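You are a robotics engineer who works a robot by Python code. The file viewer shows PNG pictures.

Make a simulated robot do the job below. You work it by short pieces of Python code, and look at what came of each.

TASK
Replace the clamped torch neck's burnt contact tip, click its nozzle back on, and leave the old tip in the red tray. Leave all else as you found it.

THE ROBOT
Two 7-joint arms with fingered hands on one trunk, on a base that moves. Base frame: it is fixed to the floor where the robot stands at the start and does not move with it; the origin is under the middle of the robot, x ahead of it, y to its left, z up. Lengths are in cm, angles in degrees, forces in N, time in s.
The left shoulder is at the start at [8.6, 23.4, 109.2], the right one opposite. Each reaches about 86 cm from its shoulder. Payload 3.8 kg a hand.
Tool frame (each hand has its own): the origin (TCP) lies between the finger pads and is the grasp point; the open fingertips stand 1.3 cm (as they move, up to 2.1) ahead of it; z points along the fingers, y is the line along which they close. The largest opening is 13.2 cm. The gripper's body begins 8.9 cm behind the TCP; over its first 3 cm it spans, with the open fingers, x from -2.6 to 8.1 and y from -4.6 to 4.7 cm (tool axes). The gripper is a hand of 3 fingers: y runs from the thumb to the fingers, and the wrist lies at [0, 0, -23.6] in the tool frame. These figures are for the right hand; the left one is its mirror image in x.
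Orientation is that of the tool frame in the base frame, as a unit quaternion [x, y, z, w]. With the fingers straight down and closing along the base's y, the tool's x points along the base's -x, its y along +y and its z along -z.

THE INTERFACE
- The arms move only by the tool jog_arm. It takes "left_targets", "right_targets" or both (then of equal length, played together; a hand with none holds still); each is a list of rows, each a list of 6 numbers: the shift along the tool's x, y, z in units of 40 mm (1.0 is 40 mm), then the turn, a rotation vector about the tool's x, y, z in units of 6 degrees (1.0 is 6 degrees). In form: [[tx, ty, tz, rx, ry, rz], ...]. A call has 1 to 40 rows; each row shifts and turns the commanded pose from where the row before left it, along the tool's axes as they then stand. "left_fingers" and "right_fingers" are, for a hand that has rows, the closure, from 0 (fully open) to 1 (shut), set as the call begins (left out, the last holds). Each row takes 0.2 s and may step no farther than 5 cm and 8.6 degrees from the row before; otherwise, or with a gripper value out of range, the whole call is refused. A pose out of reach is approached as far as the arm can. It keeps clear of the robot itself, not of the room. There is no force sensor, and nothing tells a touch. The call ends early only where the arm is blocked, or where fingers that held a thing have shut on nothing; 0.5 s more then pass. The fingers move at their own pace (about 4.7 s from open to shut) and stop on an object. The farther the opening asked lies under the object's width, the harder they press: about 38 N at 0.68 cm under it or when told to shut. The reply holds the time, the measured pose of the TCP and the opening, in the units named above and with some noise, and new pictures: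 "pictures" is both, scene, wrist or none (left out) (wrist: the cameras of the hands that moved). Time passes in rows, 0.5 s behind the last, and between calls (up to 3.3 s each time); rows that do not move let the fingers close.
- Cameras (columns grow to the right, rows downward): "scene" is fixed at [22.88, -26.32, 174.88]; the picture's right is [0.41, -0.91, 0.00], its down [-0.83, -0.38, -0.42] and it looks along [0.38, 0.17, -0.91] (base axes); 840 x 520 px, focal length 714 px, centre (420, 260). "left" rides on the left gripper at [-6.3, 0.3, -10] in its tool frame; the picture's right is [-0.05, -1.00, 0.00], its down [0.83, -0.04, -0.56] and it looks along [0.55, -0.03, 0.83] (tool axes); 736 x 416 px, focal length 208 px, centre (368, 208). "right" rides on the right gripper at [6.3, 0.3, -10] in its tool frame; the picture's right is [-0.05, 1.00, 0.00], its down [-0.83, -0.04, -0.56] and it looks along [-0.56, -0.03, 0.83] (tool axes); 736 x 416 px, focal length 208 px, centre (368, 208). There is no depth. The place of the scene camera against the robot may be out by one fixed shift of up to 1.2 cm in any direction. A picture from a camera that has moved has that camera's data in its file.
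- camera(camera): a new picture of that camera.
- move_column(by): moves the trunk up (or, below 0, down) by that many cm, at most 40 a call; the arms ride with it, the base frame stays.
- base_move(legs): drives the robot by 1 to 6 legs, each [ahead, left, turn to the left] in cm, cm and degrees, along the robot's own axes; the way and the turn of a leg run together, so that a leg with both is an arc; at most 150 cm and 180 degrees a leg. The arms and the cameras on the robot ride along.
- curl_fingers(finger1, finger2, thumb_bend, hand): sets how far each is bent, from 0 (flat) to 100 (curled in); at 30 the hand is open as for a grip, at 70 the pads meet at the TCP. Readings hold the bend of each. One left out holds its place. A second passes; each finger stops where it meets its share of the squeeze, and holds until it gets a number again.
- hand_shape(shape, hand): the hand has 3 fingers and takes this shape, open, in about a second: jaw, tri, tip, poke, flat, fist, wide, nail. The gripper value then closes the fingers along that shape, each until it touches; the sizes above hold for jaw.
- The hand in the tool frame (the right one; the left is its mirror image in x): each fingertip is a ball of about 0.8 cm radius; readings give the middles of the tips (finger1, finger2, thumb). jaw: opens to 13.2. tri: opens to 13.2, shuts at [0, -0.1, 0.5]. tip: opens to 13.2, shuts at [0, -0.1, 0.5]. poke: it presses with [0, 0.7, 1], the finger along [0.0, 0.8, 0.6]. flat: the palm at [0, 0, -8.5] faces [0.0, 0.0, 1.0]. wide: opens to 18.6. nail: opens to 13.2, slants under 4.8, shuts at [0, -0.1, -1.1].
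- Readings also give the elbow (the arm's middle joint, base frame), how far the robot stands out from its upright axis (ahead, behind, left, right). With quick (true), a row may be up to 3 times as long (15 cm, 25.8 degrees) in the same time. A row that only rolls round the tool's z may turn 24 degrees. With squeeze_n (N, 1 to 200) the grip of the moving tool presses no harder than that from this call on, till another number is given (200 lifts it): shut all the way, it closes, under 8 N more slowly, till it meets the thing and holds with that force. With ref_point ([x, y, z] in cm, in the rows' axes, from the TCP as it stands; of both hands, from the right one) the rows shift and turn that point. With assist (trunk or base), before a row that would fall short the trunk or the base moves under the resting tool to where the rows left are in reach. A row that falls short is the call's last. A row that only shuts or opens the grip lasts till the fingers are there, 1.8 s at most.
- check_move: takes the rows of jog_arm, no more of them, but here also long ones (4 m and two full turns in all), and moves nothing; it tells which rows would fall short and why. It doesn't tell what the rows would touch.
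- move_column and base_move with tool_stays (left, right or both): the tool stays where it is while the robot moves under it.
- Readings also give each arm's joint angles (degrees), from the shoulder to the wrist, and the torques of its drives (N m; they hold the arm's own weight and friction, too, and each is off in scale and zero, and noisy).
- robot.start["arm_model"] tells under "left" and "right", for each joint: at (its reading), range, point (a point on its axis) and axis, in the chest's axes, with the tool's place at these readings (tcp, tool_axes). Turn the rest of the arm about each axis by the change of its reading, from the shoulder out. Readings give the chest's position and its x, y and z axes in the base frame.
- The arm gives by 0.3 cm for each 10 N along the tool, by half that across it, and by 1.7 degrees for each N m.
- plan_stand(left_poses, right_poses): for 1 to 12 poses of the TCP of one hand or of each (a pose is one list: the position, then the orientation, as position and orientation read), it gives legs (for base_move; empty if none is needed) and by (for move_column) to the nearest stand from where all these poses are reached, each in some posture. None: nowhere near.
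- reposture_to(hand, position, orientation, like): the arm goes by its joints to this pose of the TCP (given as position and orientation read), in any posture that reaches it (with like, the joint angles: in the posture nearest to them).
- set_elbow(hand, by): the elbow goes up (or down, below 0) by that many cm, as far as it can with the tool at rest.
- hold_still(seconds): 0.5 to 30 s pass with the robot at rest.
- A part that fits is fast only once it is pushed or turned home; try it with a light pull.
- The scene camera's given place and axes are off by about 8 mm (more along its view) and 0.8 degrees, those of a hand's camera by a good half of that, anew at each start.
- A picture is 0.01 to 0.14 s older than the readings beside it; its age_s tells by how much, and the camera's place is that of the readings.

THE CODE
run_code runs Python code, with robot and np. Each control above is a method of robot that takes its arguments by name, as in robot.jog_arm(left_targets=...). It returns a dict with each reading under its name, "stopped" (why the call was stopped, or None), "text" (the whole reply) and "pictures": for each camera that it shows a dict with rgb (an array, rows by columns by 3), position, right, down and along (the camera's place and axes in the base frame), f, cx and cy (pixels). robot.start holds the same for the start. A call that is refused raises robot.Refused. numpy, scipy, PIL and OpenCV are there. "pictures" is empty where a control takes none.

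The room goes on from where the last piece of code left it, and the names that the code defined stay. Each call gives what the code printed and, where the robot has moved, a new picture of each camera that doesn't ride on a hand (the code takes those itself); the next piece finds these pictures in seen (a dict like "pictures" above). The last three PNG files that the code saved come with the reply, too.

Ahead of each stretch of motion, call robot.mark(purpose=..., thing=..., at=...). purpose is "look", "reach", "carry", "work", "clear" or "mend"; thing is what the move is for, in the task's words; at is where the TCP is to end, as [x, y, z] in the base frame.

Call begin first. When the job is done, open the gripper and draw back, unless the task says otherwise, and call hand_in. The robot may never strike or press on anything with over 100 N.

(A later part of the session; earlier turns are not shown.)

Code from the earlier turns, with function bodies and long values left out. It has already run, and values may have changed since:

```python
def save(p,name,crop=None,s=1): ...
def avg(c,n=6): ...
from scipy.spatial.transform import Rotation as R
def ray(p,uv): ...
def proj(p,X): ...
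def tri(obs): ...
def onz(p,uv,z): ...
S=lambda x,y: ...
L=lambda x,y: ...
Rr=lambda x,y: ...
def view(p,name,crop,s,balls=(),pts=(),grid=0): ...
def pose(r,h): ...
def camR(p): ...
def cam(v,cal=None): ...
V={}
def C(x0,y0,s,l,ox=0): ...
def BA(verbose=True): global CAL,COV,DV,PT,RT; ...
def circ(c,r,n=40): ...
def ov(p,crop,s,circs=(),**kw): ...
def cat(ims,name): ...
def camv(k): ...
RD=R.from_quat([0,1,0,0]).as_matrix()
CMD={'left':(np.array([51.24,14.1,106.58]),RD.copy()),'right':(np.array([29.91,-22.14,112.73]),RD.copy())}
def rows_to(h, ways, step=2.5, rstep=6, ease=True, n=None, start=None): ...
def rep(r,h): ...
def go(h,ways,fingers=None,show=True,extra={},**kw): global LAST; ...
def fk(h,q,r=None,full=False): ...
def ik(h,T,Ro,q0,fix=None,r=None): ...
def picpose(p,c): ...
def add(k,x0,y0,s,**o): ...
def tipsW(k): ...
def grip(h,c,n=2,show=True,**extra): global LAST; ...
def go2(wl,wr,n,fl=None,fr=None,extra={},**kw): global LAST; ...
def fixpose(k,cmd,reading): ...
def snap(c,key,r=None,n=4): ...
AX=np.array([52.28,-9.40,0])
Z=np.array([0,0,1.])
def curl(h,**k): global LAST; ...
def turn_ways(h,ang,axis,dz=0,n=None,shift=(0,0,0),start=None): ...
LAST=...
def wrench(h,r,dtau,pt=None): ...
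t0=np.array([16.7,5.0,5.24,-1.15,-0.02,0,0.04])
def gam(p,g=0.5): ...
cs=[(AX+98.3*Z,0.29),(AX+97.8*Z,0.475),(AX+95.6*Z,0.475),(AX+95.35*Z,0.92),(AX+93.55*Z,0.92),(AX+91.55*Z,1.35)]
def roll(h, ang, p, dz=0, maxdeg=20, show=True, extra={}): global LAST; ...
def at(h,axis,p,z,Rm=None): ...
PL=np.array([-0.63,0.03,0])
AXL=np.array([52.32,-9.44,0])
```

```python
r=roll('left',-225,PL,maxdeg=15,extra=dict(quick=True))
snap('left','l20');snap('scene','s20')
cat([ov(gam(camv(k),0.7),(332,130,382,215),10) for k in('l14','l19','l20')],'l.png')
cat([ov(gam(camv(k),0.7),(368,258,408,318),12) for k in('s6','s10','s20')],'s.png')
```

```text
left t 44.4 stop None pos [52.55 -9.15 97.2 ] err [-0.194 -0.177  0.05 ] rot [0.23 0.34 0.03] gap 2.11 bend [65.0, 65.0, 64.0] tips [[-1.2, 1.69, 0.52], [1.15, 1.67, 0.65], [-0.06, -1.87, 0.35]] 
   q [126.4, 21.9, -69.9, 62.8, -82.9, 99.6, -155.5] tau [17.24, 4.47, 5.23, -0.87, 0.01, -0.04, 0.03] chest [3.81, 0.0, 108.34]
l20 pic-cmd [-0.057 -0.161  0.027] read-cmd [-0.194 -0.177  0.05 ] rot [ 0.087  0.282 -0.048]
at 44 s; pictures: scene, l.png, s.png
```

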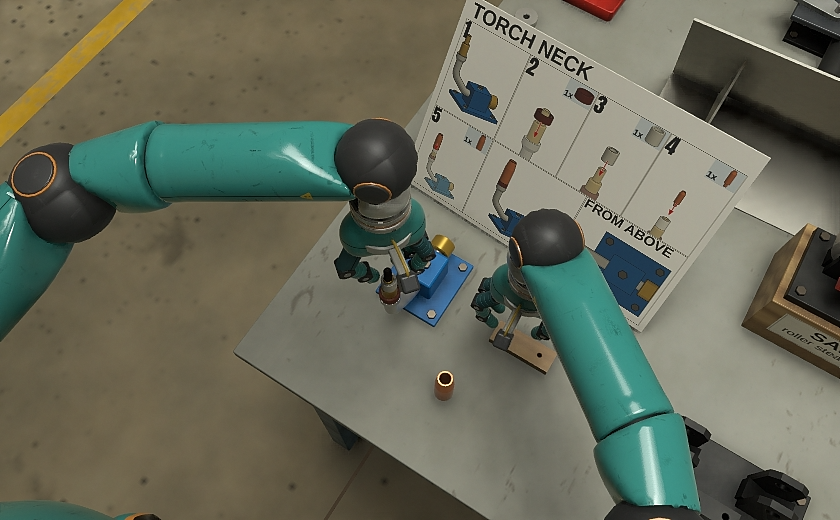

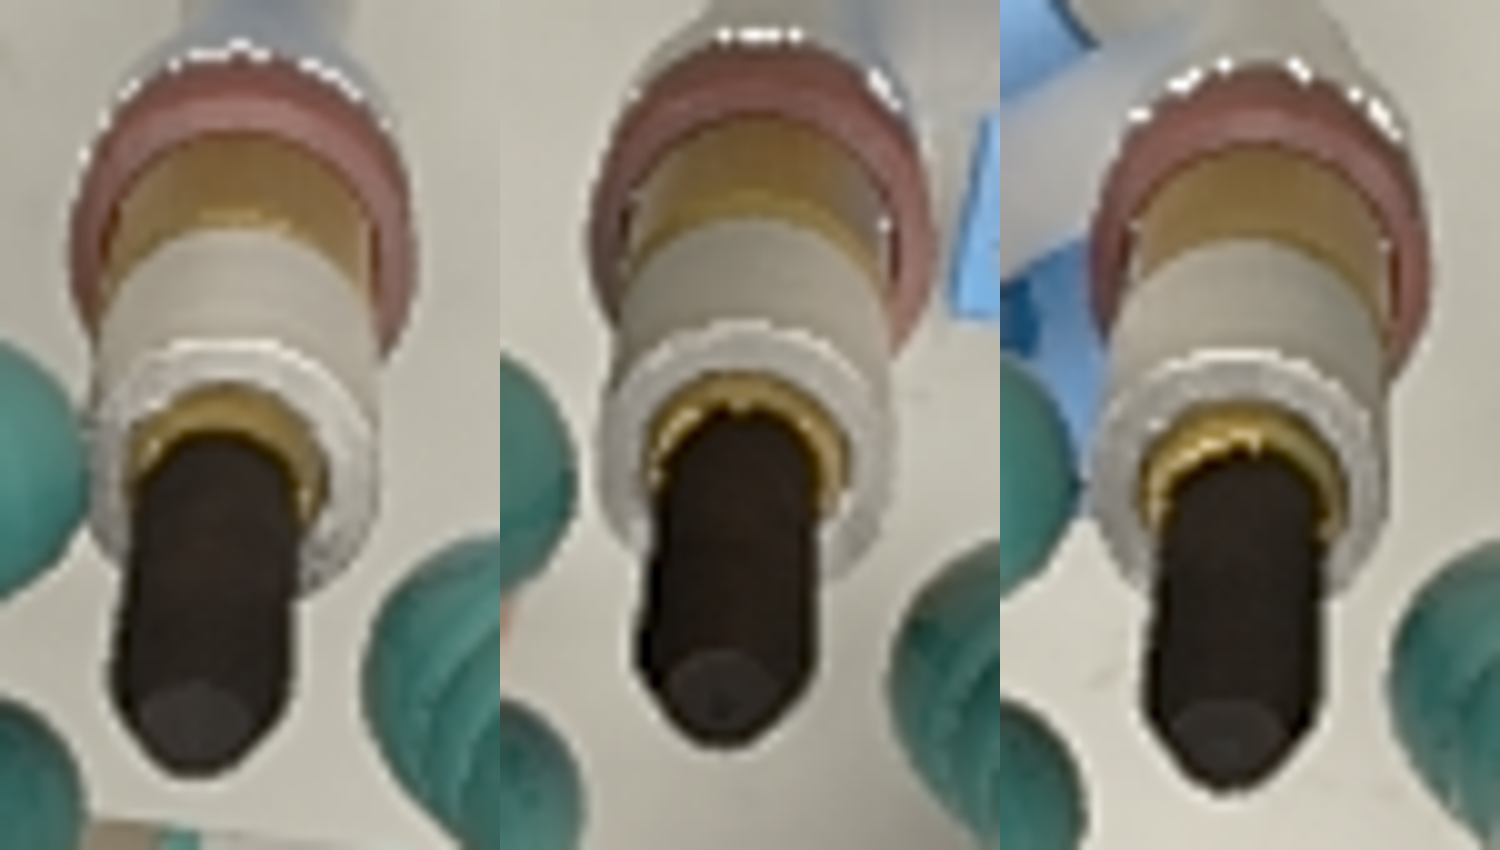

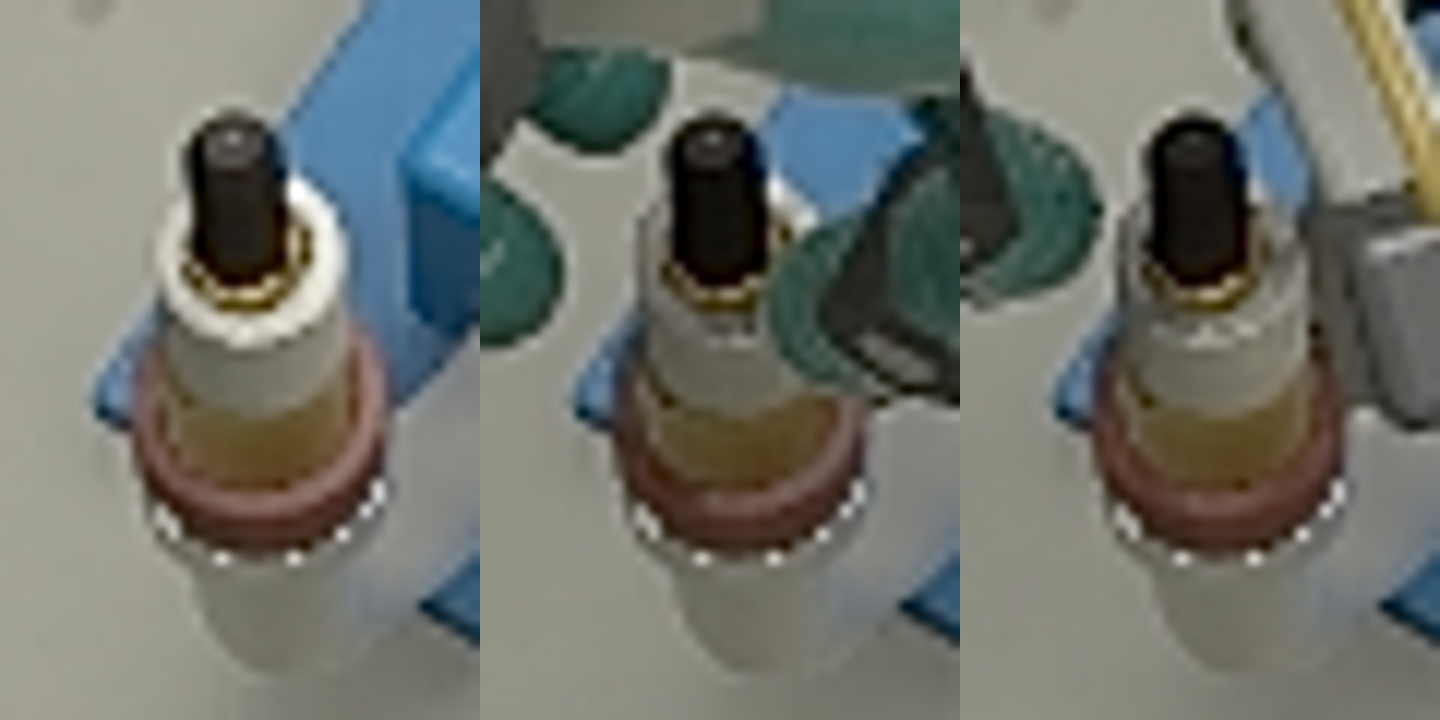

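```python
def camT(c):
    return cam(dict(cam=c,rgb=None,f=207.9,cx=368.,cy=208.,pose=(np.zeros(3),np.eye(3))))
for k,uv,uv2 in [('l14',(351.5,202.9),(356.2,0)),('l19',(354.2,199.8),(358.3,0)),('l20',(354.3,204.5),(358.2,0)),('l15',(320+271/9,125+690/9),0),('l16',(349,197.6),0),('l18',(347.7,202.1),0),('l10',(354.3,196.3),0)]:
    T,Rm=V[k]['pose'];p=onz(camT('left'),uv,T[2]-98.36);print(k,'tool',p,'base',T+Rm@p,'cmdframe',V[k]['cmd'][0]+V[k]['cmd'][1]@p)
```

```text
l14 tool [-0.639  0.144 -1.234] base [52.384 -9.407 98.36 ] cmdframe [52.359 -9.406 98.334]
l19 tool [-0.767  0.015 -1.138] base [52.263 -9.351 98.364] cmdframe [52.335 -9.303 98.288]
l20 tool [-0.52   0.005 -1.187] base [52.31  -9.447 98.361] cmdframe [52.38  -9.344 98.337]
l15 tool [-0.722  0.211 -1.256] base [52.378 -9.392 98.359] cmdframe [52.442 -9.339 98.356]
l16 tool [-0.636  0.301 -0.726] base [52.207 -9.4   98.357] cmdframe [52.286 -9.369 98.676]
l18 tool [-0.36   0.369 -0.729] base [52.199 -9.452 98.363] cmdframe [52.201 -9.62  98.349]
l10 tool [-0.688  0.03  -0.663] base [52.392 -9.391 98.36 ] cmdframe [52.368 -9.42  98.363]
at 44 s; pictures: none, as the robot has not moved
```

```python
AXL=np.array([52.31,-9.41,0])
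def Ryaw(a): return R.from_euler('z',a,degrees=True).as_matrix()@RD
Rm=V['l20']['pose'][1]
T=at('left',AXL,[-0.47,0.005],97.19,Rm);print(T,CMD['left'][0])
CMD['left']=(T,Rm)
r=go('left',[(at('left',AXL,PL,97.1,Ryaw(-135)),Ryaw(-135))],n=1)
r=curl('left',finger1=74,thumb_bend=71)
snap('left','l21')
r=roll('left',135,PL+[0,0.05,0],dz=0.3,maxdeg=8.4)
snap('left','l22');snap('scene','s22')
print(wrench('left',r,np.array(r['left_joint torques'])-t0,AX+97*Z))
cat([ov(gam(camv(k),0.7),(332,130,382,215),10) for k in('l15','l21','l22')],'l.png')
cat([ov(gam(camv(k),0.7),(368,258,408,318),12) for k in('s6','s15','s22')],'s.png')
```

```text
[52.639 -9.074 97.19 ] [52.744 -8.973 97.15 ]
left t 45.0 stop None pos [52.8  -9.05 97.  ] err [ 0.066 -0.107 -0.1  ] rot [-0.3   0.12 -0.08] gap 2.11 bend [65.0, 65.0, 64.0] tips [[-1.2, 1.69, 0.52], [1.15, 1.67, 0.65], [-0.06, -1.87, 0.35]] 
   q [126.0, 22.5, -69.8, 63.7, -83.1, 99.0, -155.3] tau [16.73, 5.22, 5.28, -0.27, 0.01, 0.01, 0.07] chest [3.82, 0.01, 108.34]
left t 46.2 stop None pos [52.76 -9.03 96.97] err [ 0.026 -0.087 -0.13 ] rot [-0.19  0.17  0.03] gap 0.57 bend [70.0, 65.0, 70.0] tips [[-1.19, 0.88, 0.41], [1.15, 1.67, 0.65], [0.01, -0.84, 0.35]] 
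   q [126.0, 22.4, -69.8, 63.7, -83.1, 99.1, -155.2] tau [17.05, 6.03, 5.38, -0.52, -0.09, -0.13, 0.1] chest [3.82, 0.0, 108.34]
l21 pic-cmd [-0.07  -0.014  0.009] read-cmd [ 0.026 -0.087 -0.13 ] rot [-0.235  0.162  0.003]
left t 50.2 stop None pos [51.82 -9.44 97.06] err [ 0.105  0.085 -0.34 ] rot [0.   0.   0.23] gap 0.57 bend [71.0, 65.0, 69.0] tips [[-1.19, 0.7, 0.29], [1.15, 1.67, 0.65], [0.03, -0.98, 0.45]] 
   q [129.7, 23.5, -76.1, 65.8, -77.2, 95.3, -18.6] tau [21.59, 5.81, 7.92, -2.37, -0.24, -0.72, 0.1] chest [3.89, -0.03, 108.15]
l22 pic-cmd [ 0.04   0.141 -0.351] read-cmd [ 0.105  0.085 -0.34 ] rot [ 0.03  -0.194  0.268]
[-1.641  2.631 -8.805 -0.076]
at 50 s; pictures: scene, l.png, s.png
```

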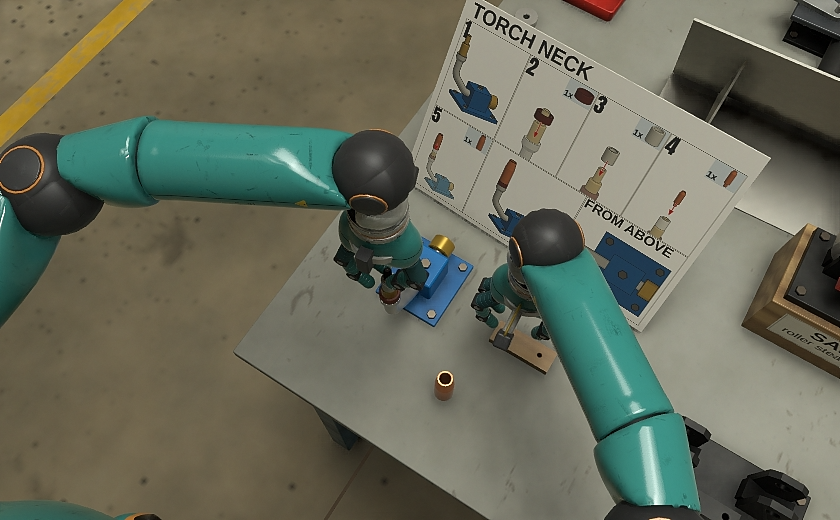

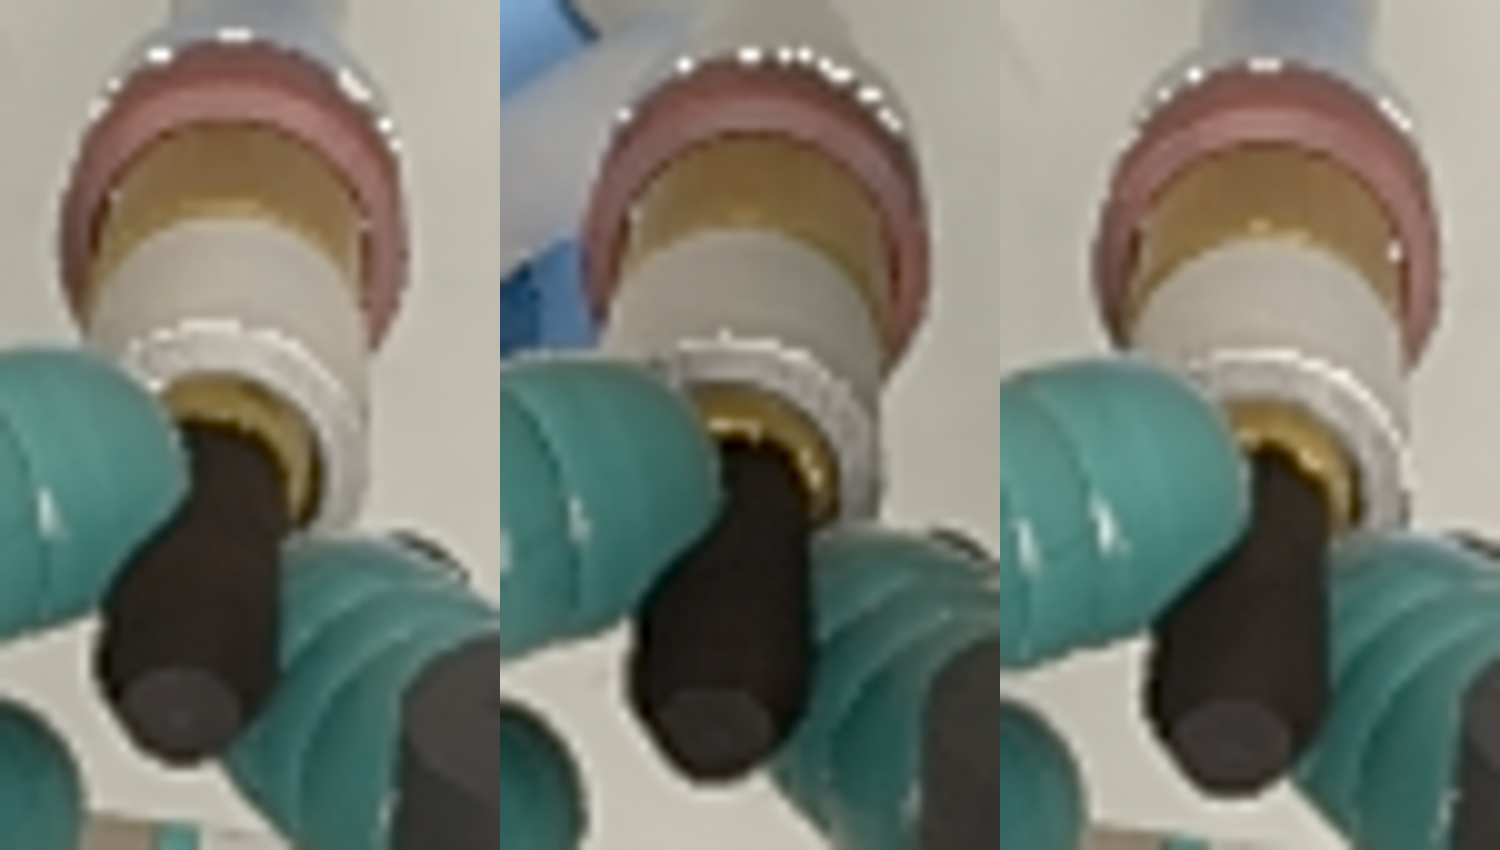

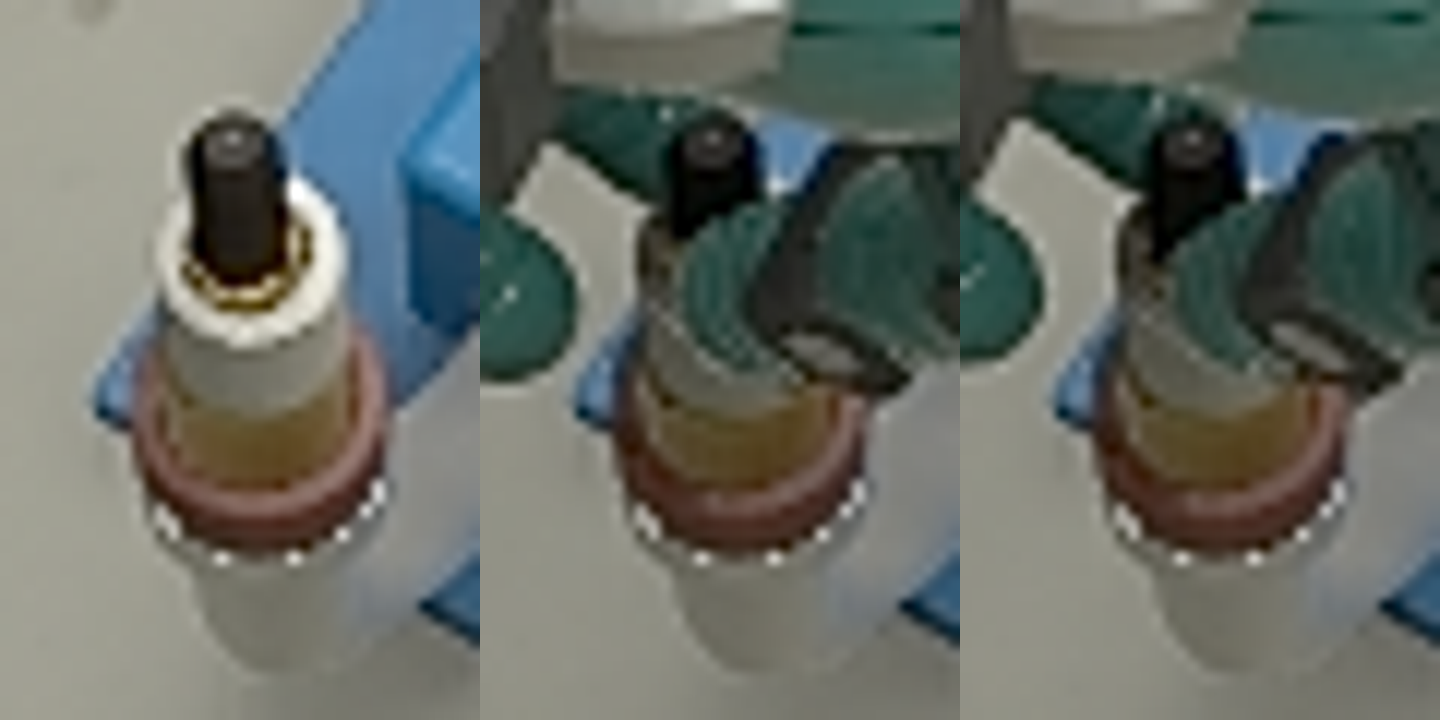

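```python
T=CMD['left'][0]
r=go('left',[T+[0.03,0.08,0.65]],n=3,ease=False)
snap('left','l23');snap('scene','s23')
print(wrench('left',r,np.array(r['left_joint torques'])-t0,AX+97*Z))
cat([ov(gam(camv(k),0.7),(325,125,395,220),10) for k in('l22','l23')],'l.png')
```

```text
left t 51.3 stop None pos [51.72 -9.36 97.57] err [-0.025  0.085 -0.48 ] rot [0.   0.11 0.11] gap 0.56 bend [71.0, 65.0, 69.0] tips [[-1.19, 0.7, 0.29], [1.15, 1.67, 0.65], [0.03, -0.98, 0.45]] 
   q [130.1, 23.4, -75.8, 65.2, -76.9, 95.9, -19.0] tau [24.11, 7.83, 8.68, -2.86, -0.51, -0.14, -0.02] chest [3.93, -0.05, 108.15]
l23 pic-cmd [ 0.095  0.058 -0.33 ] read-cmd [-0.025  0.085 -0.48 ] rot [0.06  0.002 0.074]
[ -1.872  -0.085 -14.423   0.059]
at 51 s; pictures: scene, l.png
```

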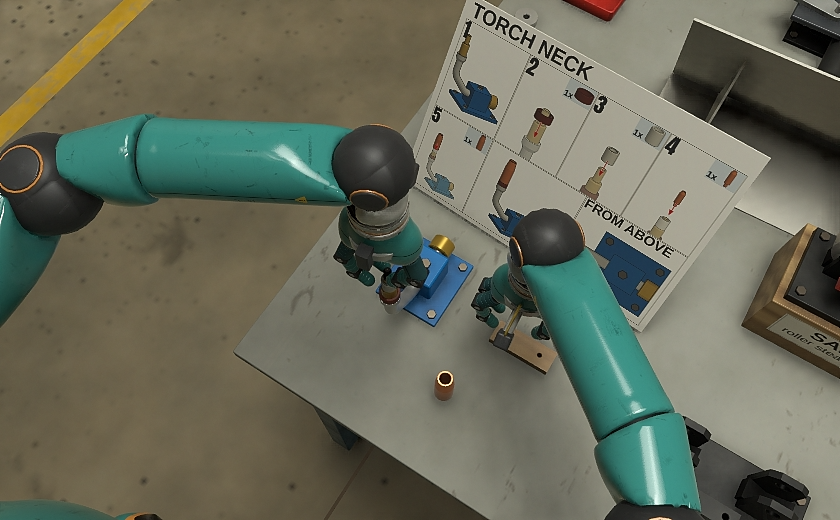

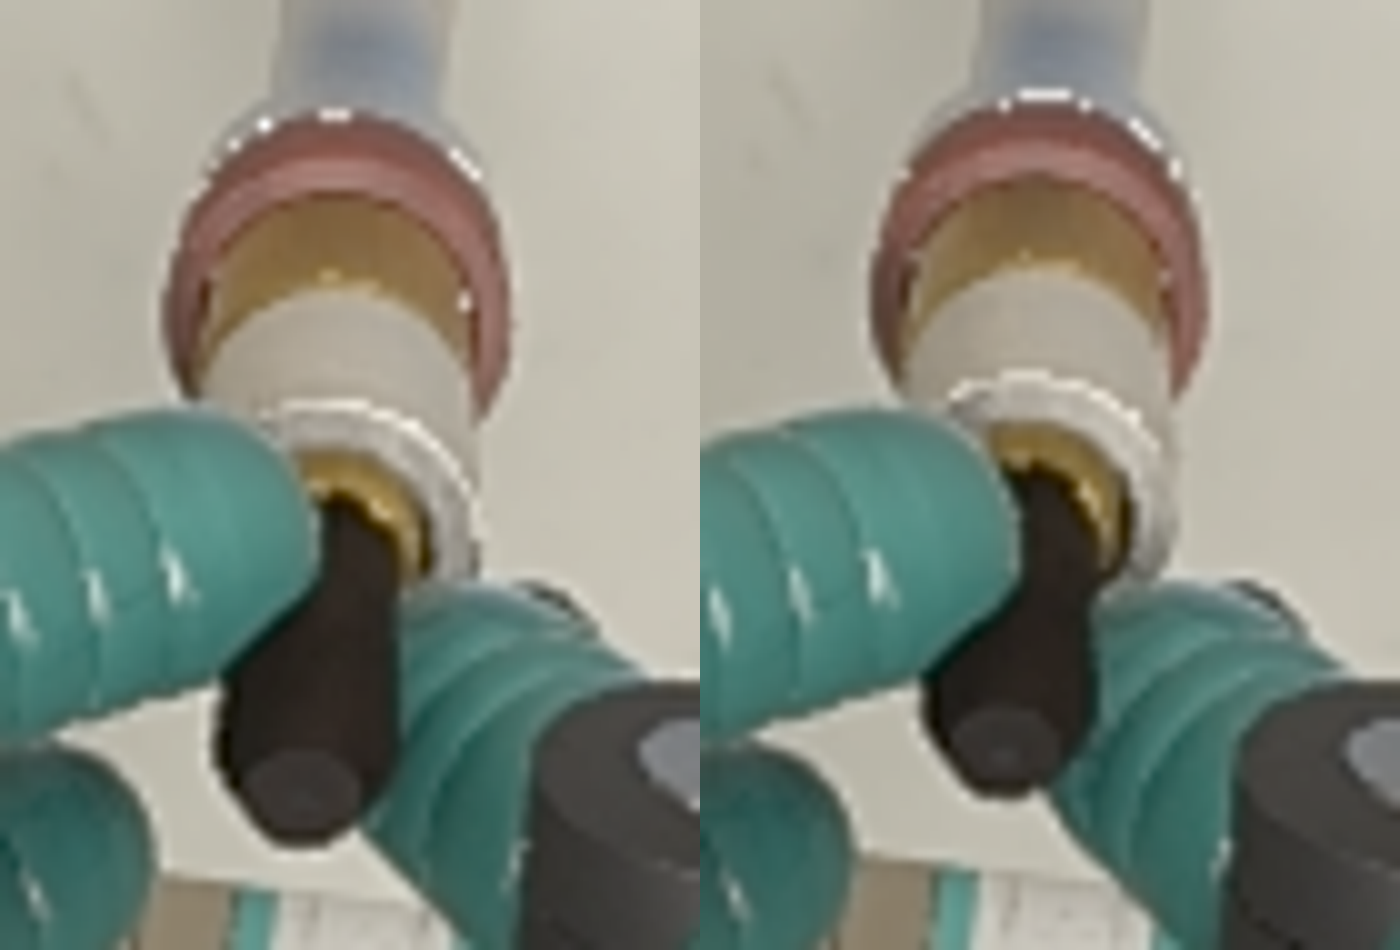

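```python
T=CMD['left'][0]
r=go('left',[T+[-0.03,0.0,-0.25]],n=1,show=False)
snap('left','l24')
print(wrench('left',r,np.array(r['left_joint torques'])-t0,AX+97*Z))
r=roll('left',180,[-0.58,-0.06,0],dz=0.04,maxdeg=8.4)
snap('left','l25');snap('scene','s25')
print(wrench('left',r,np.array(r['left_joint torques'])-t0,AX+97*Z))
cat([ov(gam(camv(k),0.7),(325,125,395,220),10) for k in('l24','l25')],'l.png')
cat([ov(gam(camv(k),0.7),(368,258,408,318),12) for k in('s6','s23','s25')],'s.png')
```

```text
l24 pic-cmd [ 0.146  0.145 -0.167] read-cmd [ 0.025  0.065 -0.23 ] rot [-0.004 -0.067 -0.   ]
[-2.502  0.997 -8.562 -0.017]
left t 56.7 stop None pos [52.79 -9.55 97.51] err [-0.085  0.015 -0.33 ] rot [0.   0.   0.23] gap 0.62 bend [71.0, 65.0, 69.0] tips [[-1.19, 0.7, 0.29], [1.15, 1.67, 0.65], [0.03, -0.98, 0.45]] 
   q [138.4, 23.0, -91.8, 61.3, -63.0, 87.5, 155.4] tau [20.13, 7.87, 5.64, -3.33, -0.37, -0.7, 0.14] chest [3.87, -0.03, 108.12]
l25 pic-cmd [-0.021  0.057 -0.183] read-cmd [-0.085  0.015 -0.33 ] rot [0.12  0.03  0.097]
[-2.964  1.751 -6.145 -0.119]
at 57 s; pictures: scene, l.png, s.png
```

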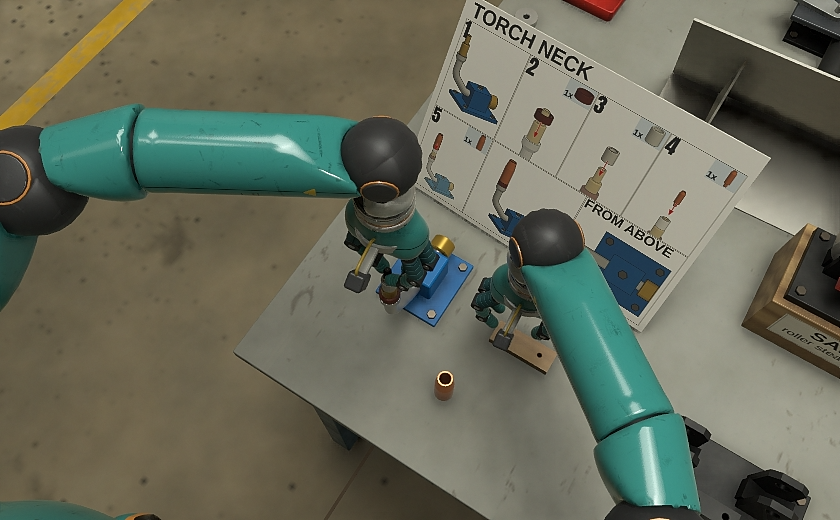

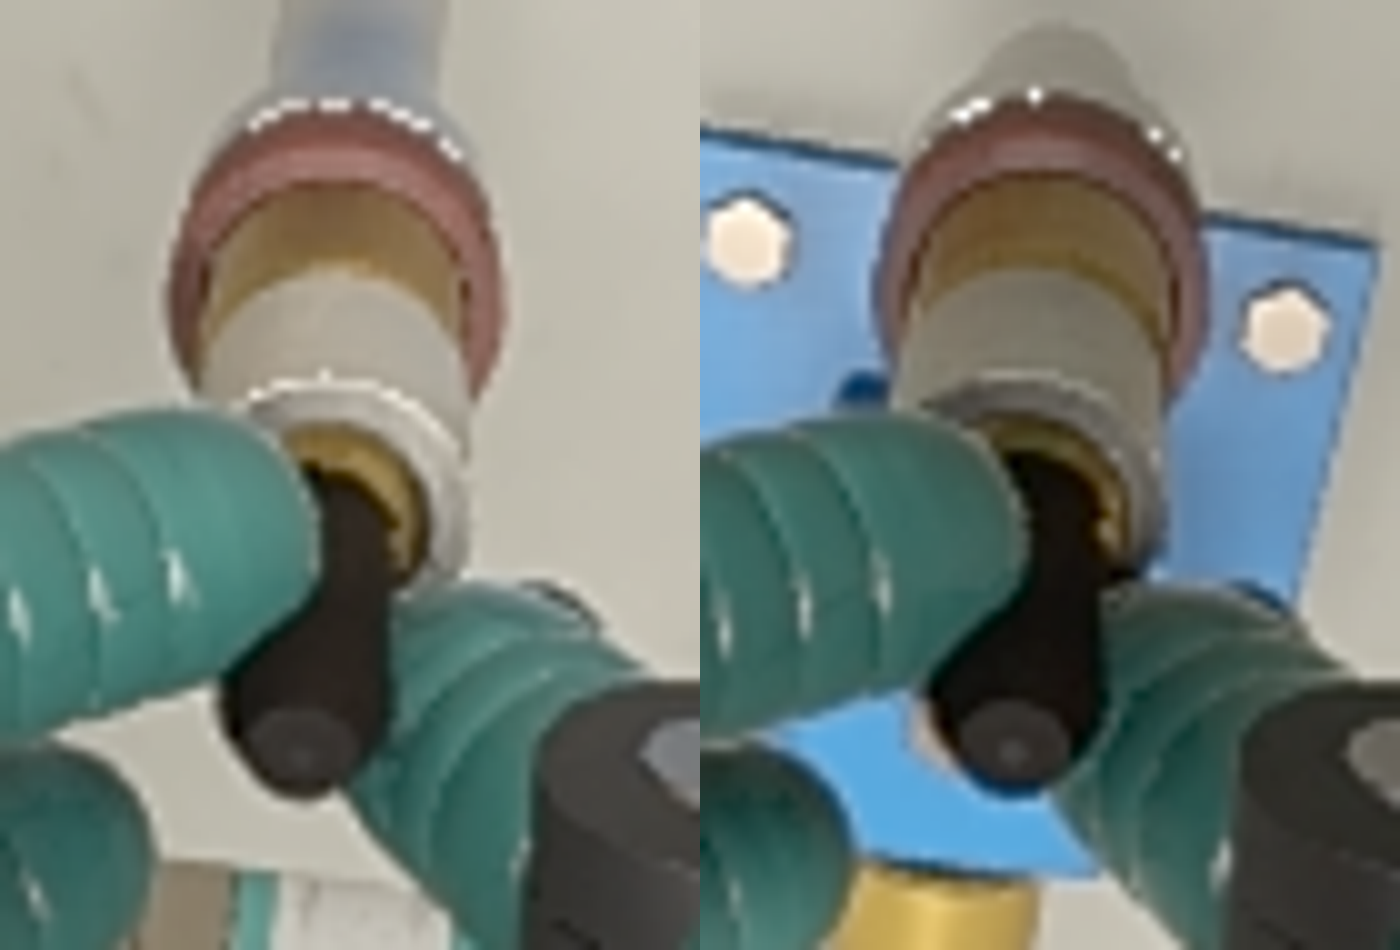

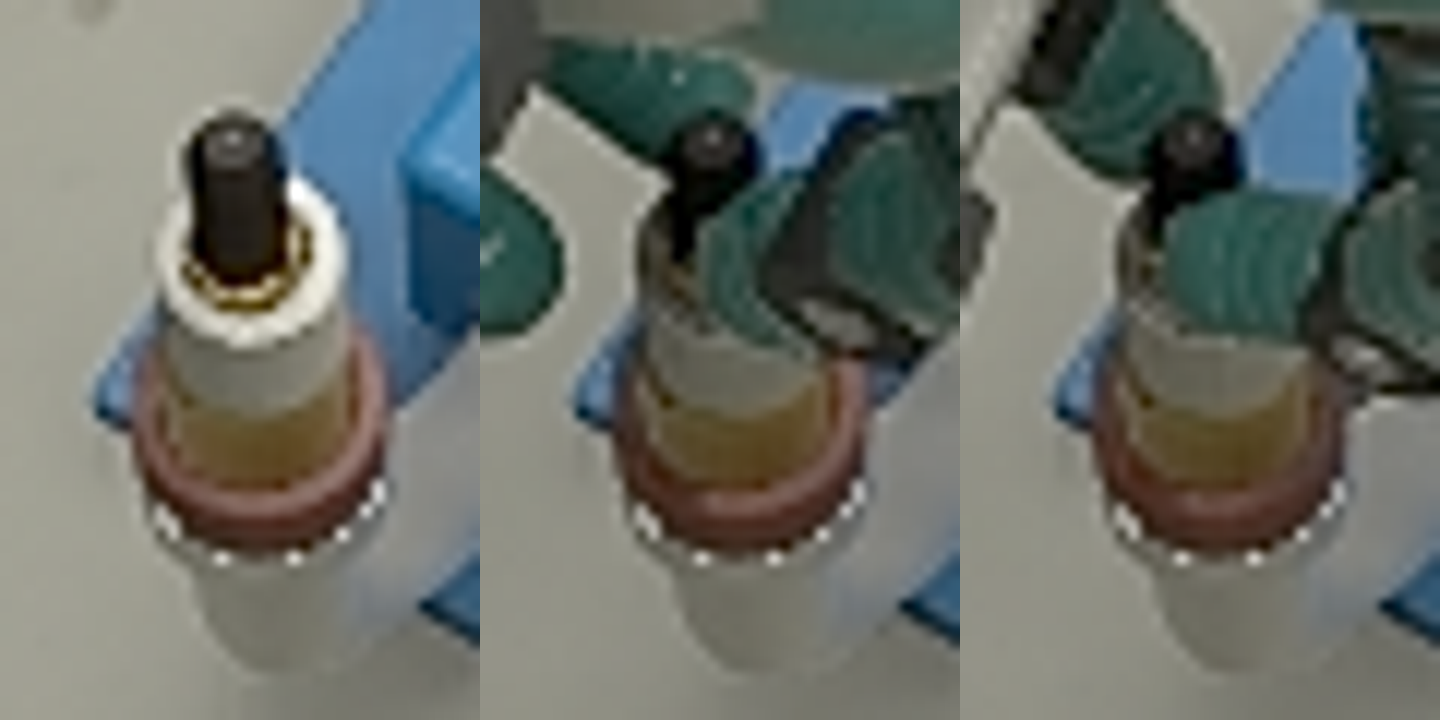

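```python
r=curl('left',finger1=65,thumb_bend=65)
snap('left','l26');snap('scene','s26')
def rollto(h,yaw0,yaw1,axis,p1,z1,maxdeg=15,quick=True,show=True,extra={}):
    # spiral from the present command to the pose with tool point p1 on the axis
    T0,R0=CMD[h];p0=R0.T@(np.array([axis[0],axis[1],T0[2]])-T0)
    n=max(2,int(np.ceil(abs(yaw1-yaw0)/maxdeg))+1);w=np.ones(n);w[0]=w[-1]=0.5;u=np.cumsum(w)/w.sum()
    rows=[];T,Rm=T0,R0
    for a in u:
        Rn=Ryaw(yaw0+a*(yaw1-yaw0));b=min(1,a*2);Tn=at(h,axis,p0[:2]+b*(np.array(p1)[:2]-p0[:2]),T0[2]+a*(z1-T0[2]),Rn)
        rows.append([float(x) for x in np.r_[Rm.T@(Tn-T)/4,np.degrees(R.from_matrix(Rm.T@Rn).as_rotvec())/6]]);T,Rm=Tn,Rn
    global LAST
    r=robot.jog_arm(**{h+'_targets':rows},**(dict(quick=True) if quick else {}),**extra);CMD[h]=(T,Rm);LAST=r
    if show or r['stopped']: rep(r,h)
    return r
r=rollto('left',180,-135,AXL,PL,97.2)
snap('left','l27');snap('scene','s27')
cat([ov(gam(camv(k),0.7),(332,130,382,215),14) for k in('l20','l27')],'l.png')
cat([ov(gam(camv(k),0.7),(373,260,403,300),16) for k in('s20','s26','s27')],'s.png')
```

```text
left t 57.7 stop None pos [52.93 -9.53 97.87] err [0.055 0.035 0.03 ] rot [-0.11 -0.11  0.11] gap 2.18 bend [65.0, 65.0, 64.0] tips [[-1.22, 1.68, 0.52], [1.15, 1.67, 0.65], [0.0, -1.74, 0.48]] 
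   q [138.5, 23.0, -91.8, 61.2, -63.0, 87.5, 155.3] tau [16.87, 6.06, 4.79, -2.4, 0.02, 0.0, 0.01] chest [3.87, -0.04, 108.12]
l26 pic-cmd [ 0.012 -0.075 -0.086] read-cmd [0.055 0.035 0.03 ] rot [-0.108 -0.042  0.073]
left t 62.4 stop None pos [52.74 -8.72 97.28] err [0.006 0.223 0.08 ] rot [-0.32 -0.13 -0.08] gap 2.13 bend [65.0, 65.0, 64.0] tips [[-1.22, 1.68, 0.52], [1.15, 1.67, 0.65], [0.0, -1.74, 0.48]] 
   q [126.1, 22.7, -69.5, 64.1, -83.3, 99.3, -155.1] tau [17.96, 3.82, 5.82, -0.42, 0.0, 0.03, -0.02] chest [3.87, -0.04, 108.12]
l27 pic-cmd [-0.094  0.146 -0.081] read-cmd [0.006 0.223 0.08 ] rot [-0.309 -0.055  0.031]
at 62 s; pictures: scene, l.png, s.png
```

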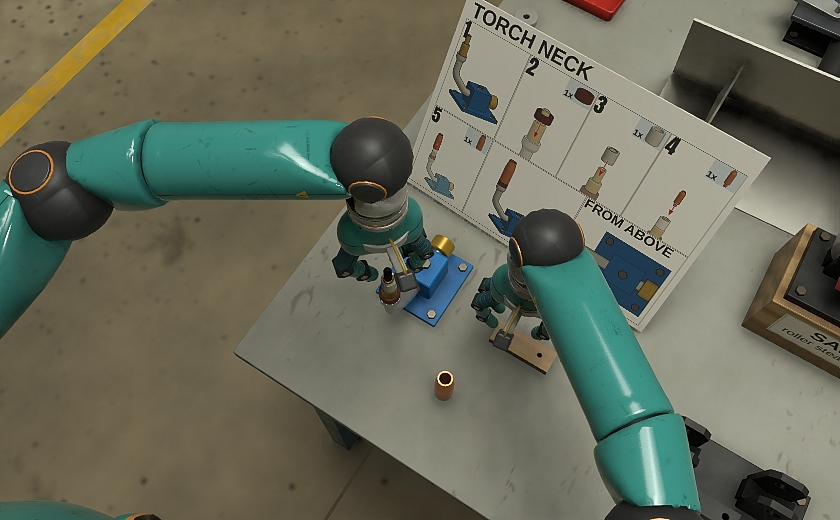

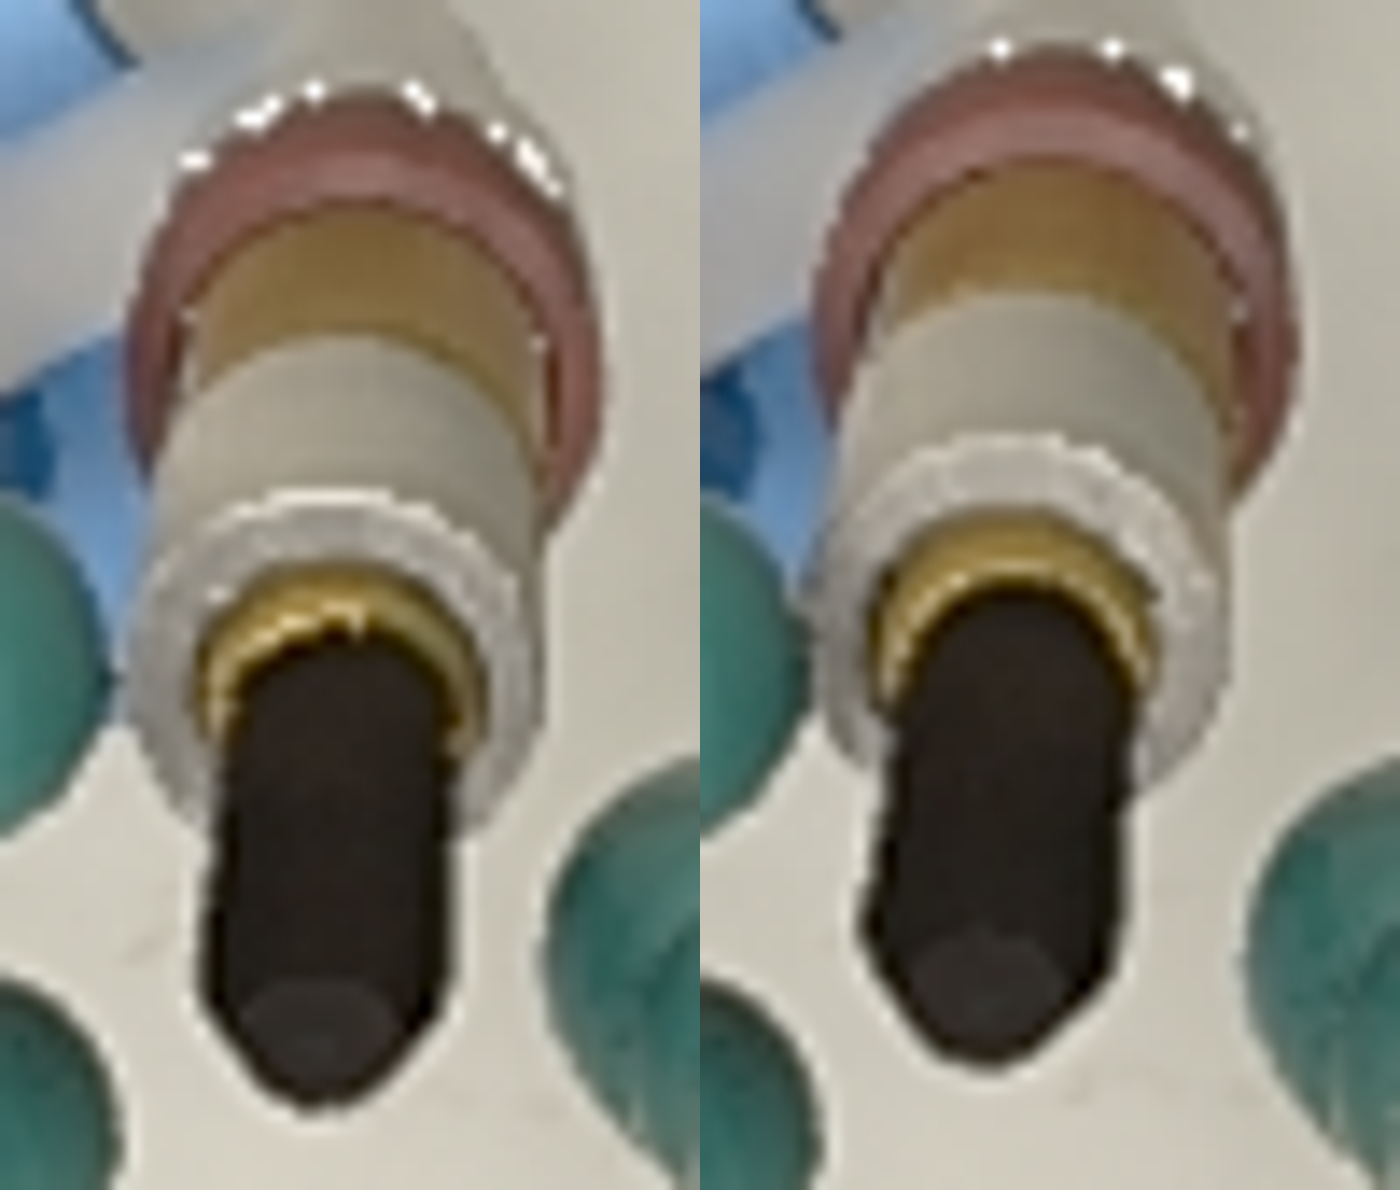

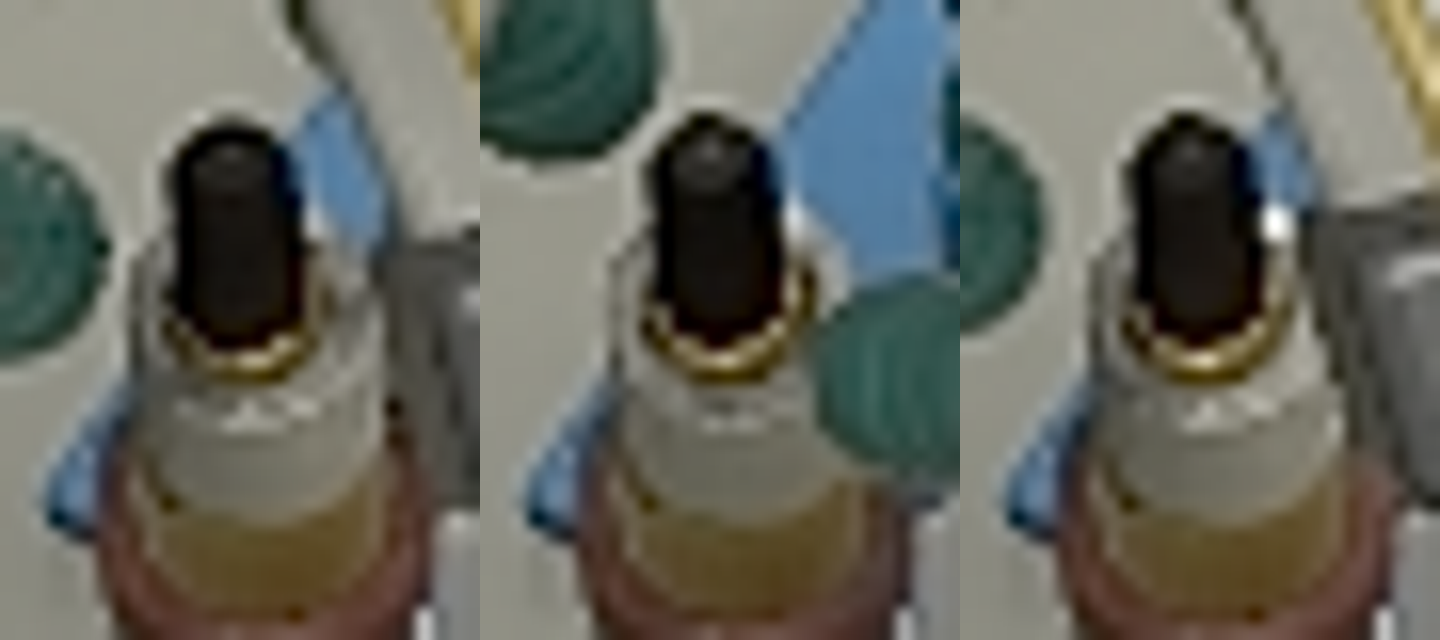

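```python
snap('left','l28')
print(robot.camera(camera='left')['taken'])
cat([ov(gam(camv(k),0.7),(332,130,382,215),10) for k in('l21','l27','l28')],'l.png')
```

```text
l28 pic-cmd [-0.094  0.146 -0.081] read-cmd [0.006 0.223 0.08 ] rot [-0.309 -0.055  0.031]
at 62 s; pictures: l.png
```

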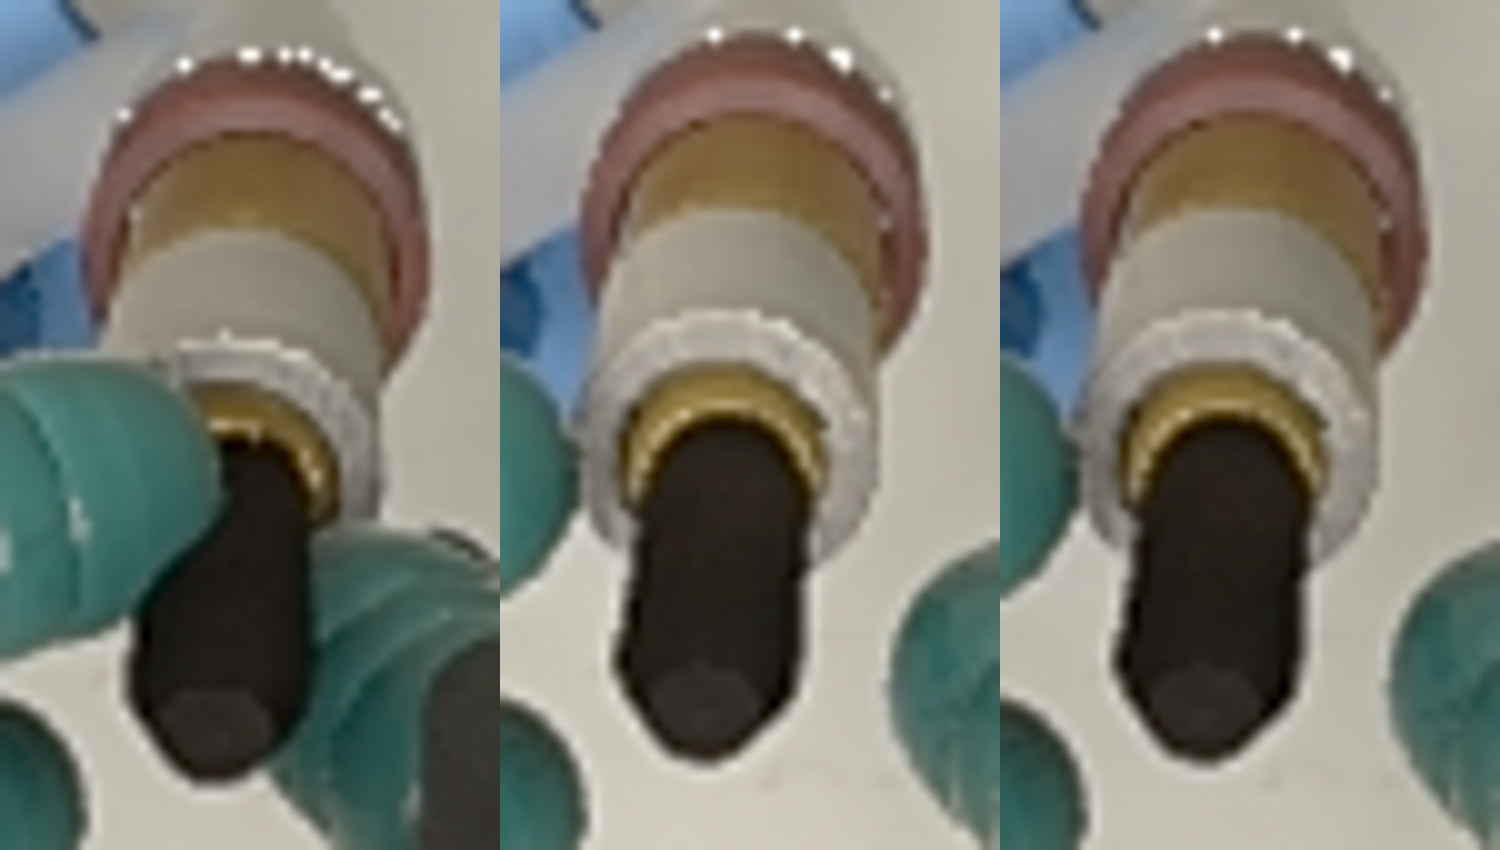

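```python
from scipy import ndimage as ni
def oldtip_uv(k):
    a=V[k]['rgb'][160:225,335:378];g=a.max(2);m=g<75
    lab,n=ni.label(m);i=lab[35,20] or np.argmax(np.bincount(lab.ravel())[1:])+1;m=lab==i
    bg=np.median(a[ni.binary_dilation(m,iterations=4)&~ni.binary_dilation(m,iterations=2)].max(1))
    w=np.clip((bg-g)/(bg-25),0,1)*ni.binary_dilation(m,iterations=1)
    vb=np.where(m.any(1))[0].max();rows=slice(vb-5,vb-1)
    u=(w[rows]*(np.arange(w.shape[1])+.5)).sum()/w[rows].sum();c=int(u)
    v=vb-4+w[vb-4:,c-1:c+2].sum(0).mean()
    return np.array([335+u,160+v-4.7])
print([oldtip_uv(k) for k in('l14','l19','l20','l27')])
LAST=robot.hold_still(seconds=0.5);snap('left','l28')
ztop=98.48
p=onz(camT('left'),oldtip_uv('l28'),V['l28']['pose'][0][2]-ztop)+[0.05,0,0];print(p)
```

```text
[array([351.908, 203.018]), array([354.659, 200.196]), array([355.079, 204.569]), array([352.819, 201.698])]
l28 pic-cmd [-0.105  0.113 -0.038] read-cmd [-0.004  0.183  0.13 ] rot [-0.32  -0.109  0.161]
[-0.674  0.055 -1.252]
at 63 s; pictures: scene
```

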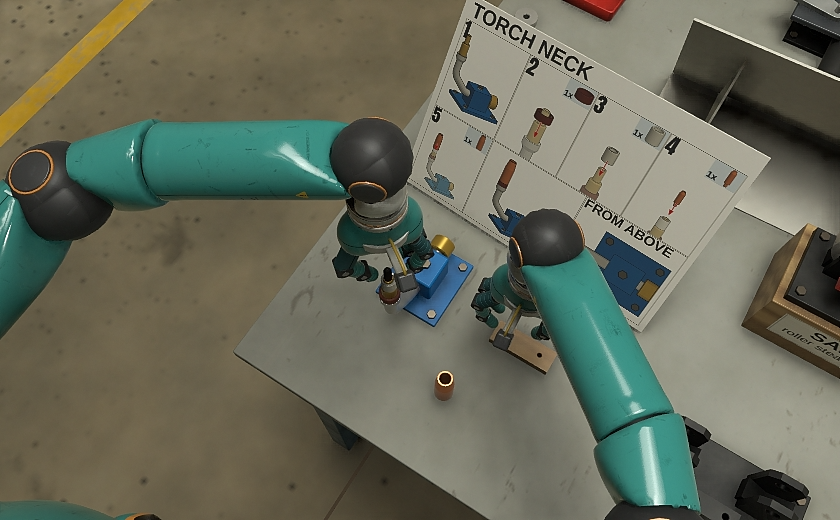

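```python
robot.mark(purpose='work',thing='burnt contact tip',at=[float(x) for x in at('left',AXL,PL,97.5,Ryaw(190))])
r=curl('left',finger1=74,thumb_bend=71)
snap('left','l29')
r=rollto('left',-135,190,AXL,[-0.64,0.03],97.5,maxdeg=8.45,quick=False)
snap('left','l30');snap('scene','s30')
t180=np.array([16.87, 6.06, 4.79, -2.4, 0.02, 0.0, 0.03])
print(wrench('left',r,np.array(r['left_joint torques'])-t180,AX+97*Z))
cat([ov(gam(camv(k),0.7),(325,125,395,220),10) for k in('l29','l30')],'l.png')
cat([ov(gam(camv(k),0.7),(373,260,403,300),16) for k in('s20','s27','s30')],'s.png')
```

```text
left t 64.2 stop None pos [52.71 -8.75 97.29] err [-0.024  0.193  0.09 ] rot [-0.36 -0.03  0.18] gap 0.59 bend [70.0, 65.0, 70.0] tips [[-1.13, 1.02, 0.4], [1.15, 1.67, 0.65], [-0.04, -0.75, 0.33]] 
   q [126.1, 22.7, -69.5, 64.1, -83.3, 99.3, -154.9] tau [16.89, 5.28, 5.8, -0.04, -0.02, 0.03, 0.07] chest [3.87, -0.04, 108.12]
l29 pic-cmd [-0.123  0.123 -0.077] read-cmd [-0.024  0.193  0.09 ] rot [-0.286 -0.085  0.211]
left t 72.5 stop None pos [52.97 -9.1  97.23] err [ 0.035  0.169 -0.27 ] rot [-0.09 -0.24  0.1 ] gap 0.62 bend [70.0, 65.0, 70.0] tips [[-1.13, 1.02, 0.4], [1.15, 1.67, 0.65], [-0.02, -0.79, 0.38]] 
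   q [138.1, 24.0, -91.5, 62.7, -63.6, 87.0, 165.6] tau [19.34, 7.37, 5.15, -2.54, 0.04, 0.28, 0.06] chest [3.98, -0.04, 108.23]
l30 pic-cmd [-0.093  0.089 -0.063] read-cmd [ 0.035  0.169 -0.27 ] rot [-0.138 -0.097  0.005]
[ 0.449 -1.135 -4.413 -0.036]
at 72 s; pictures: scene, l.png, s.png
```

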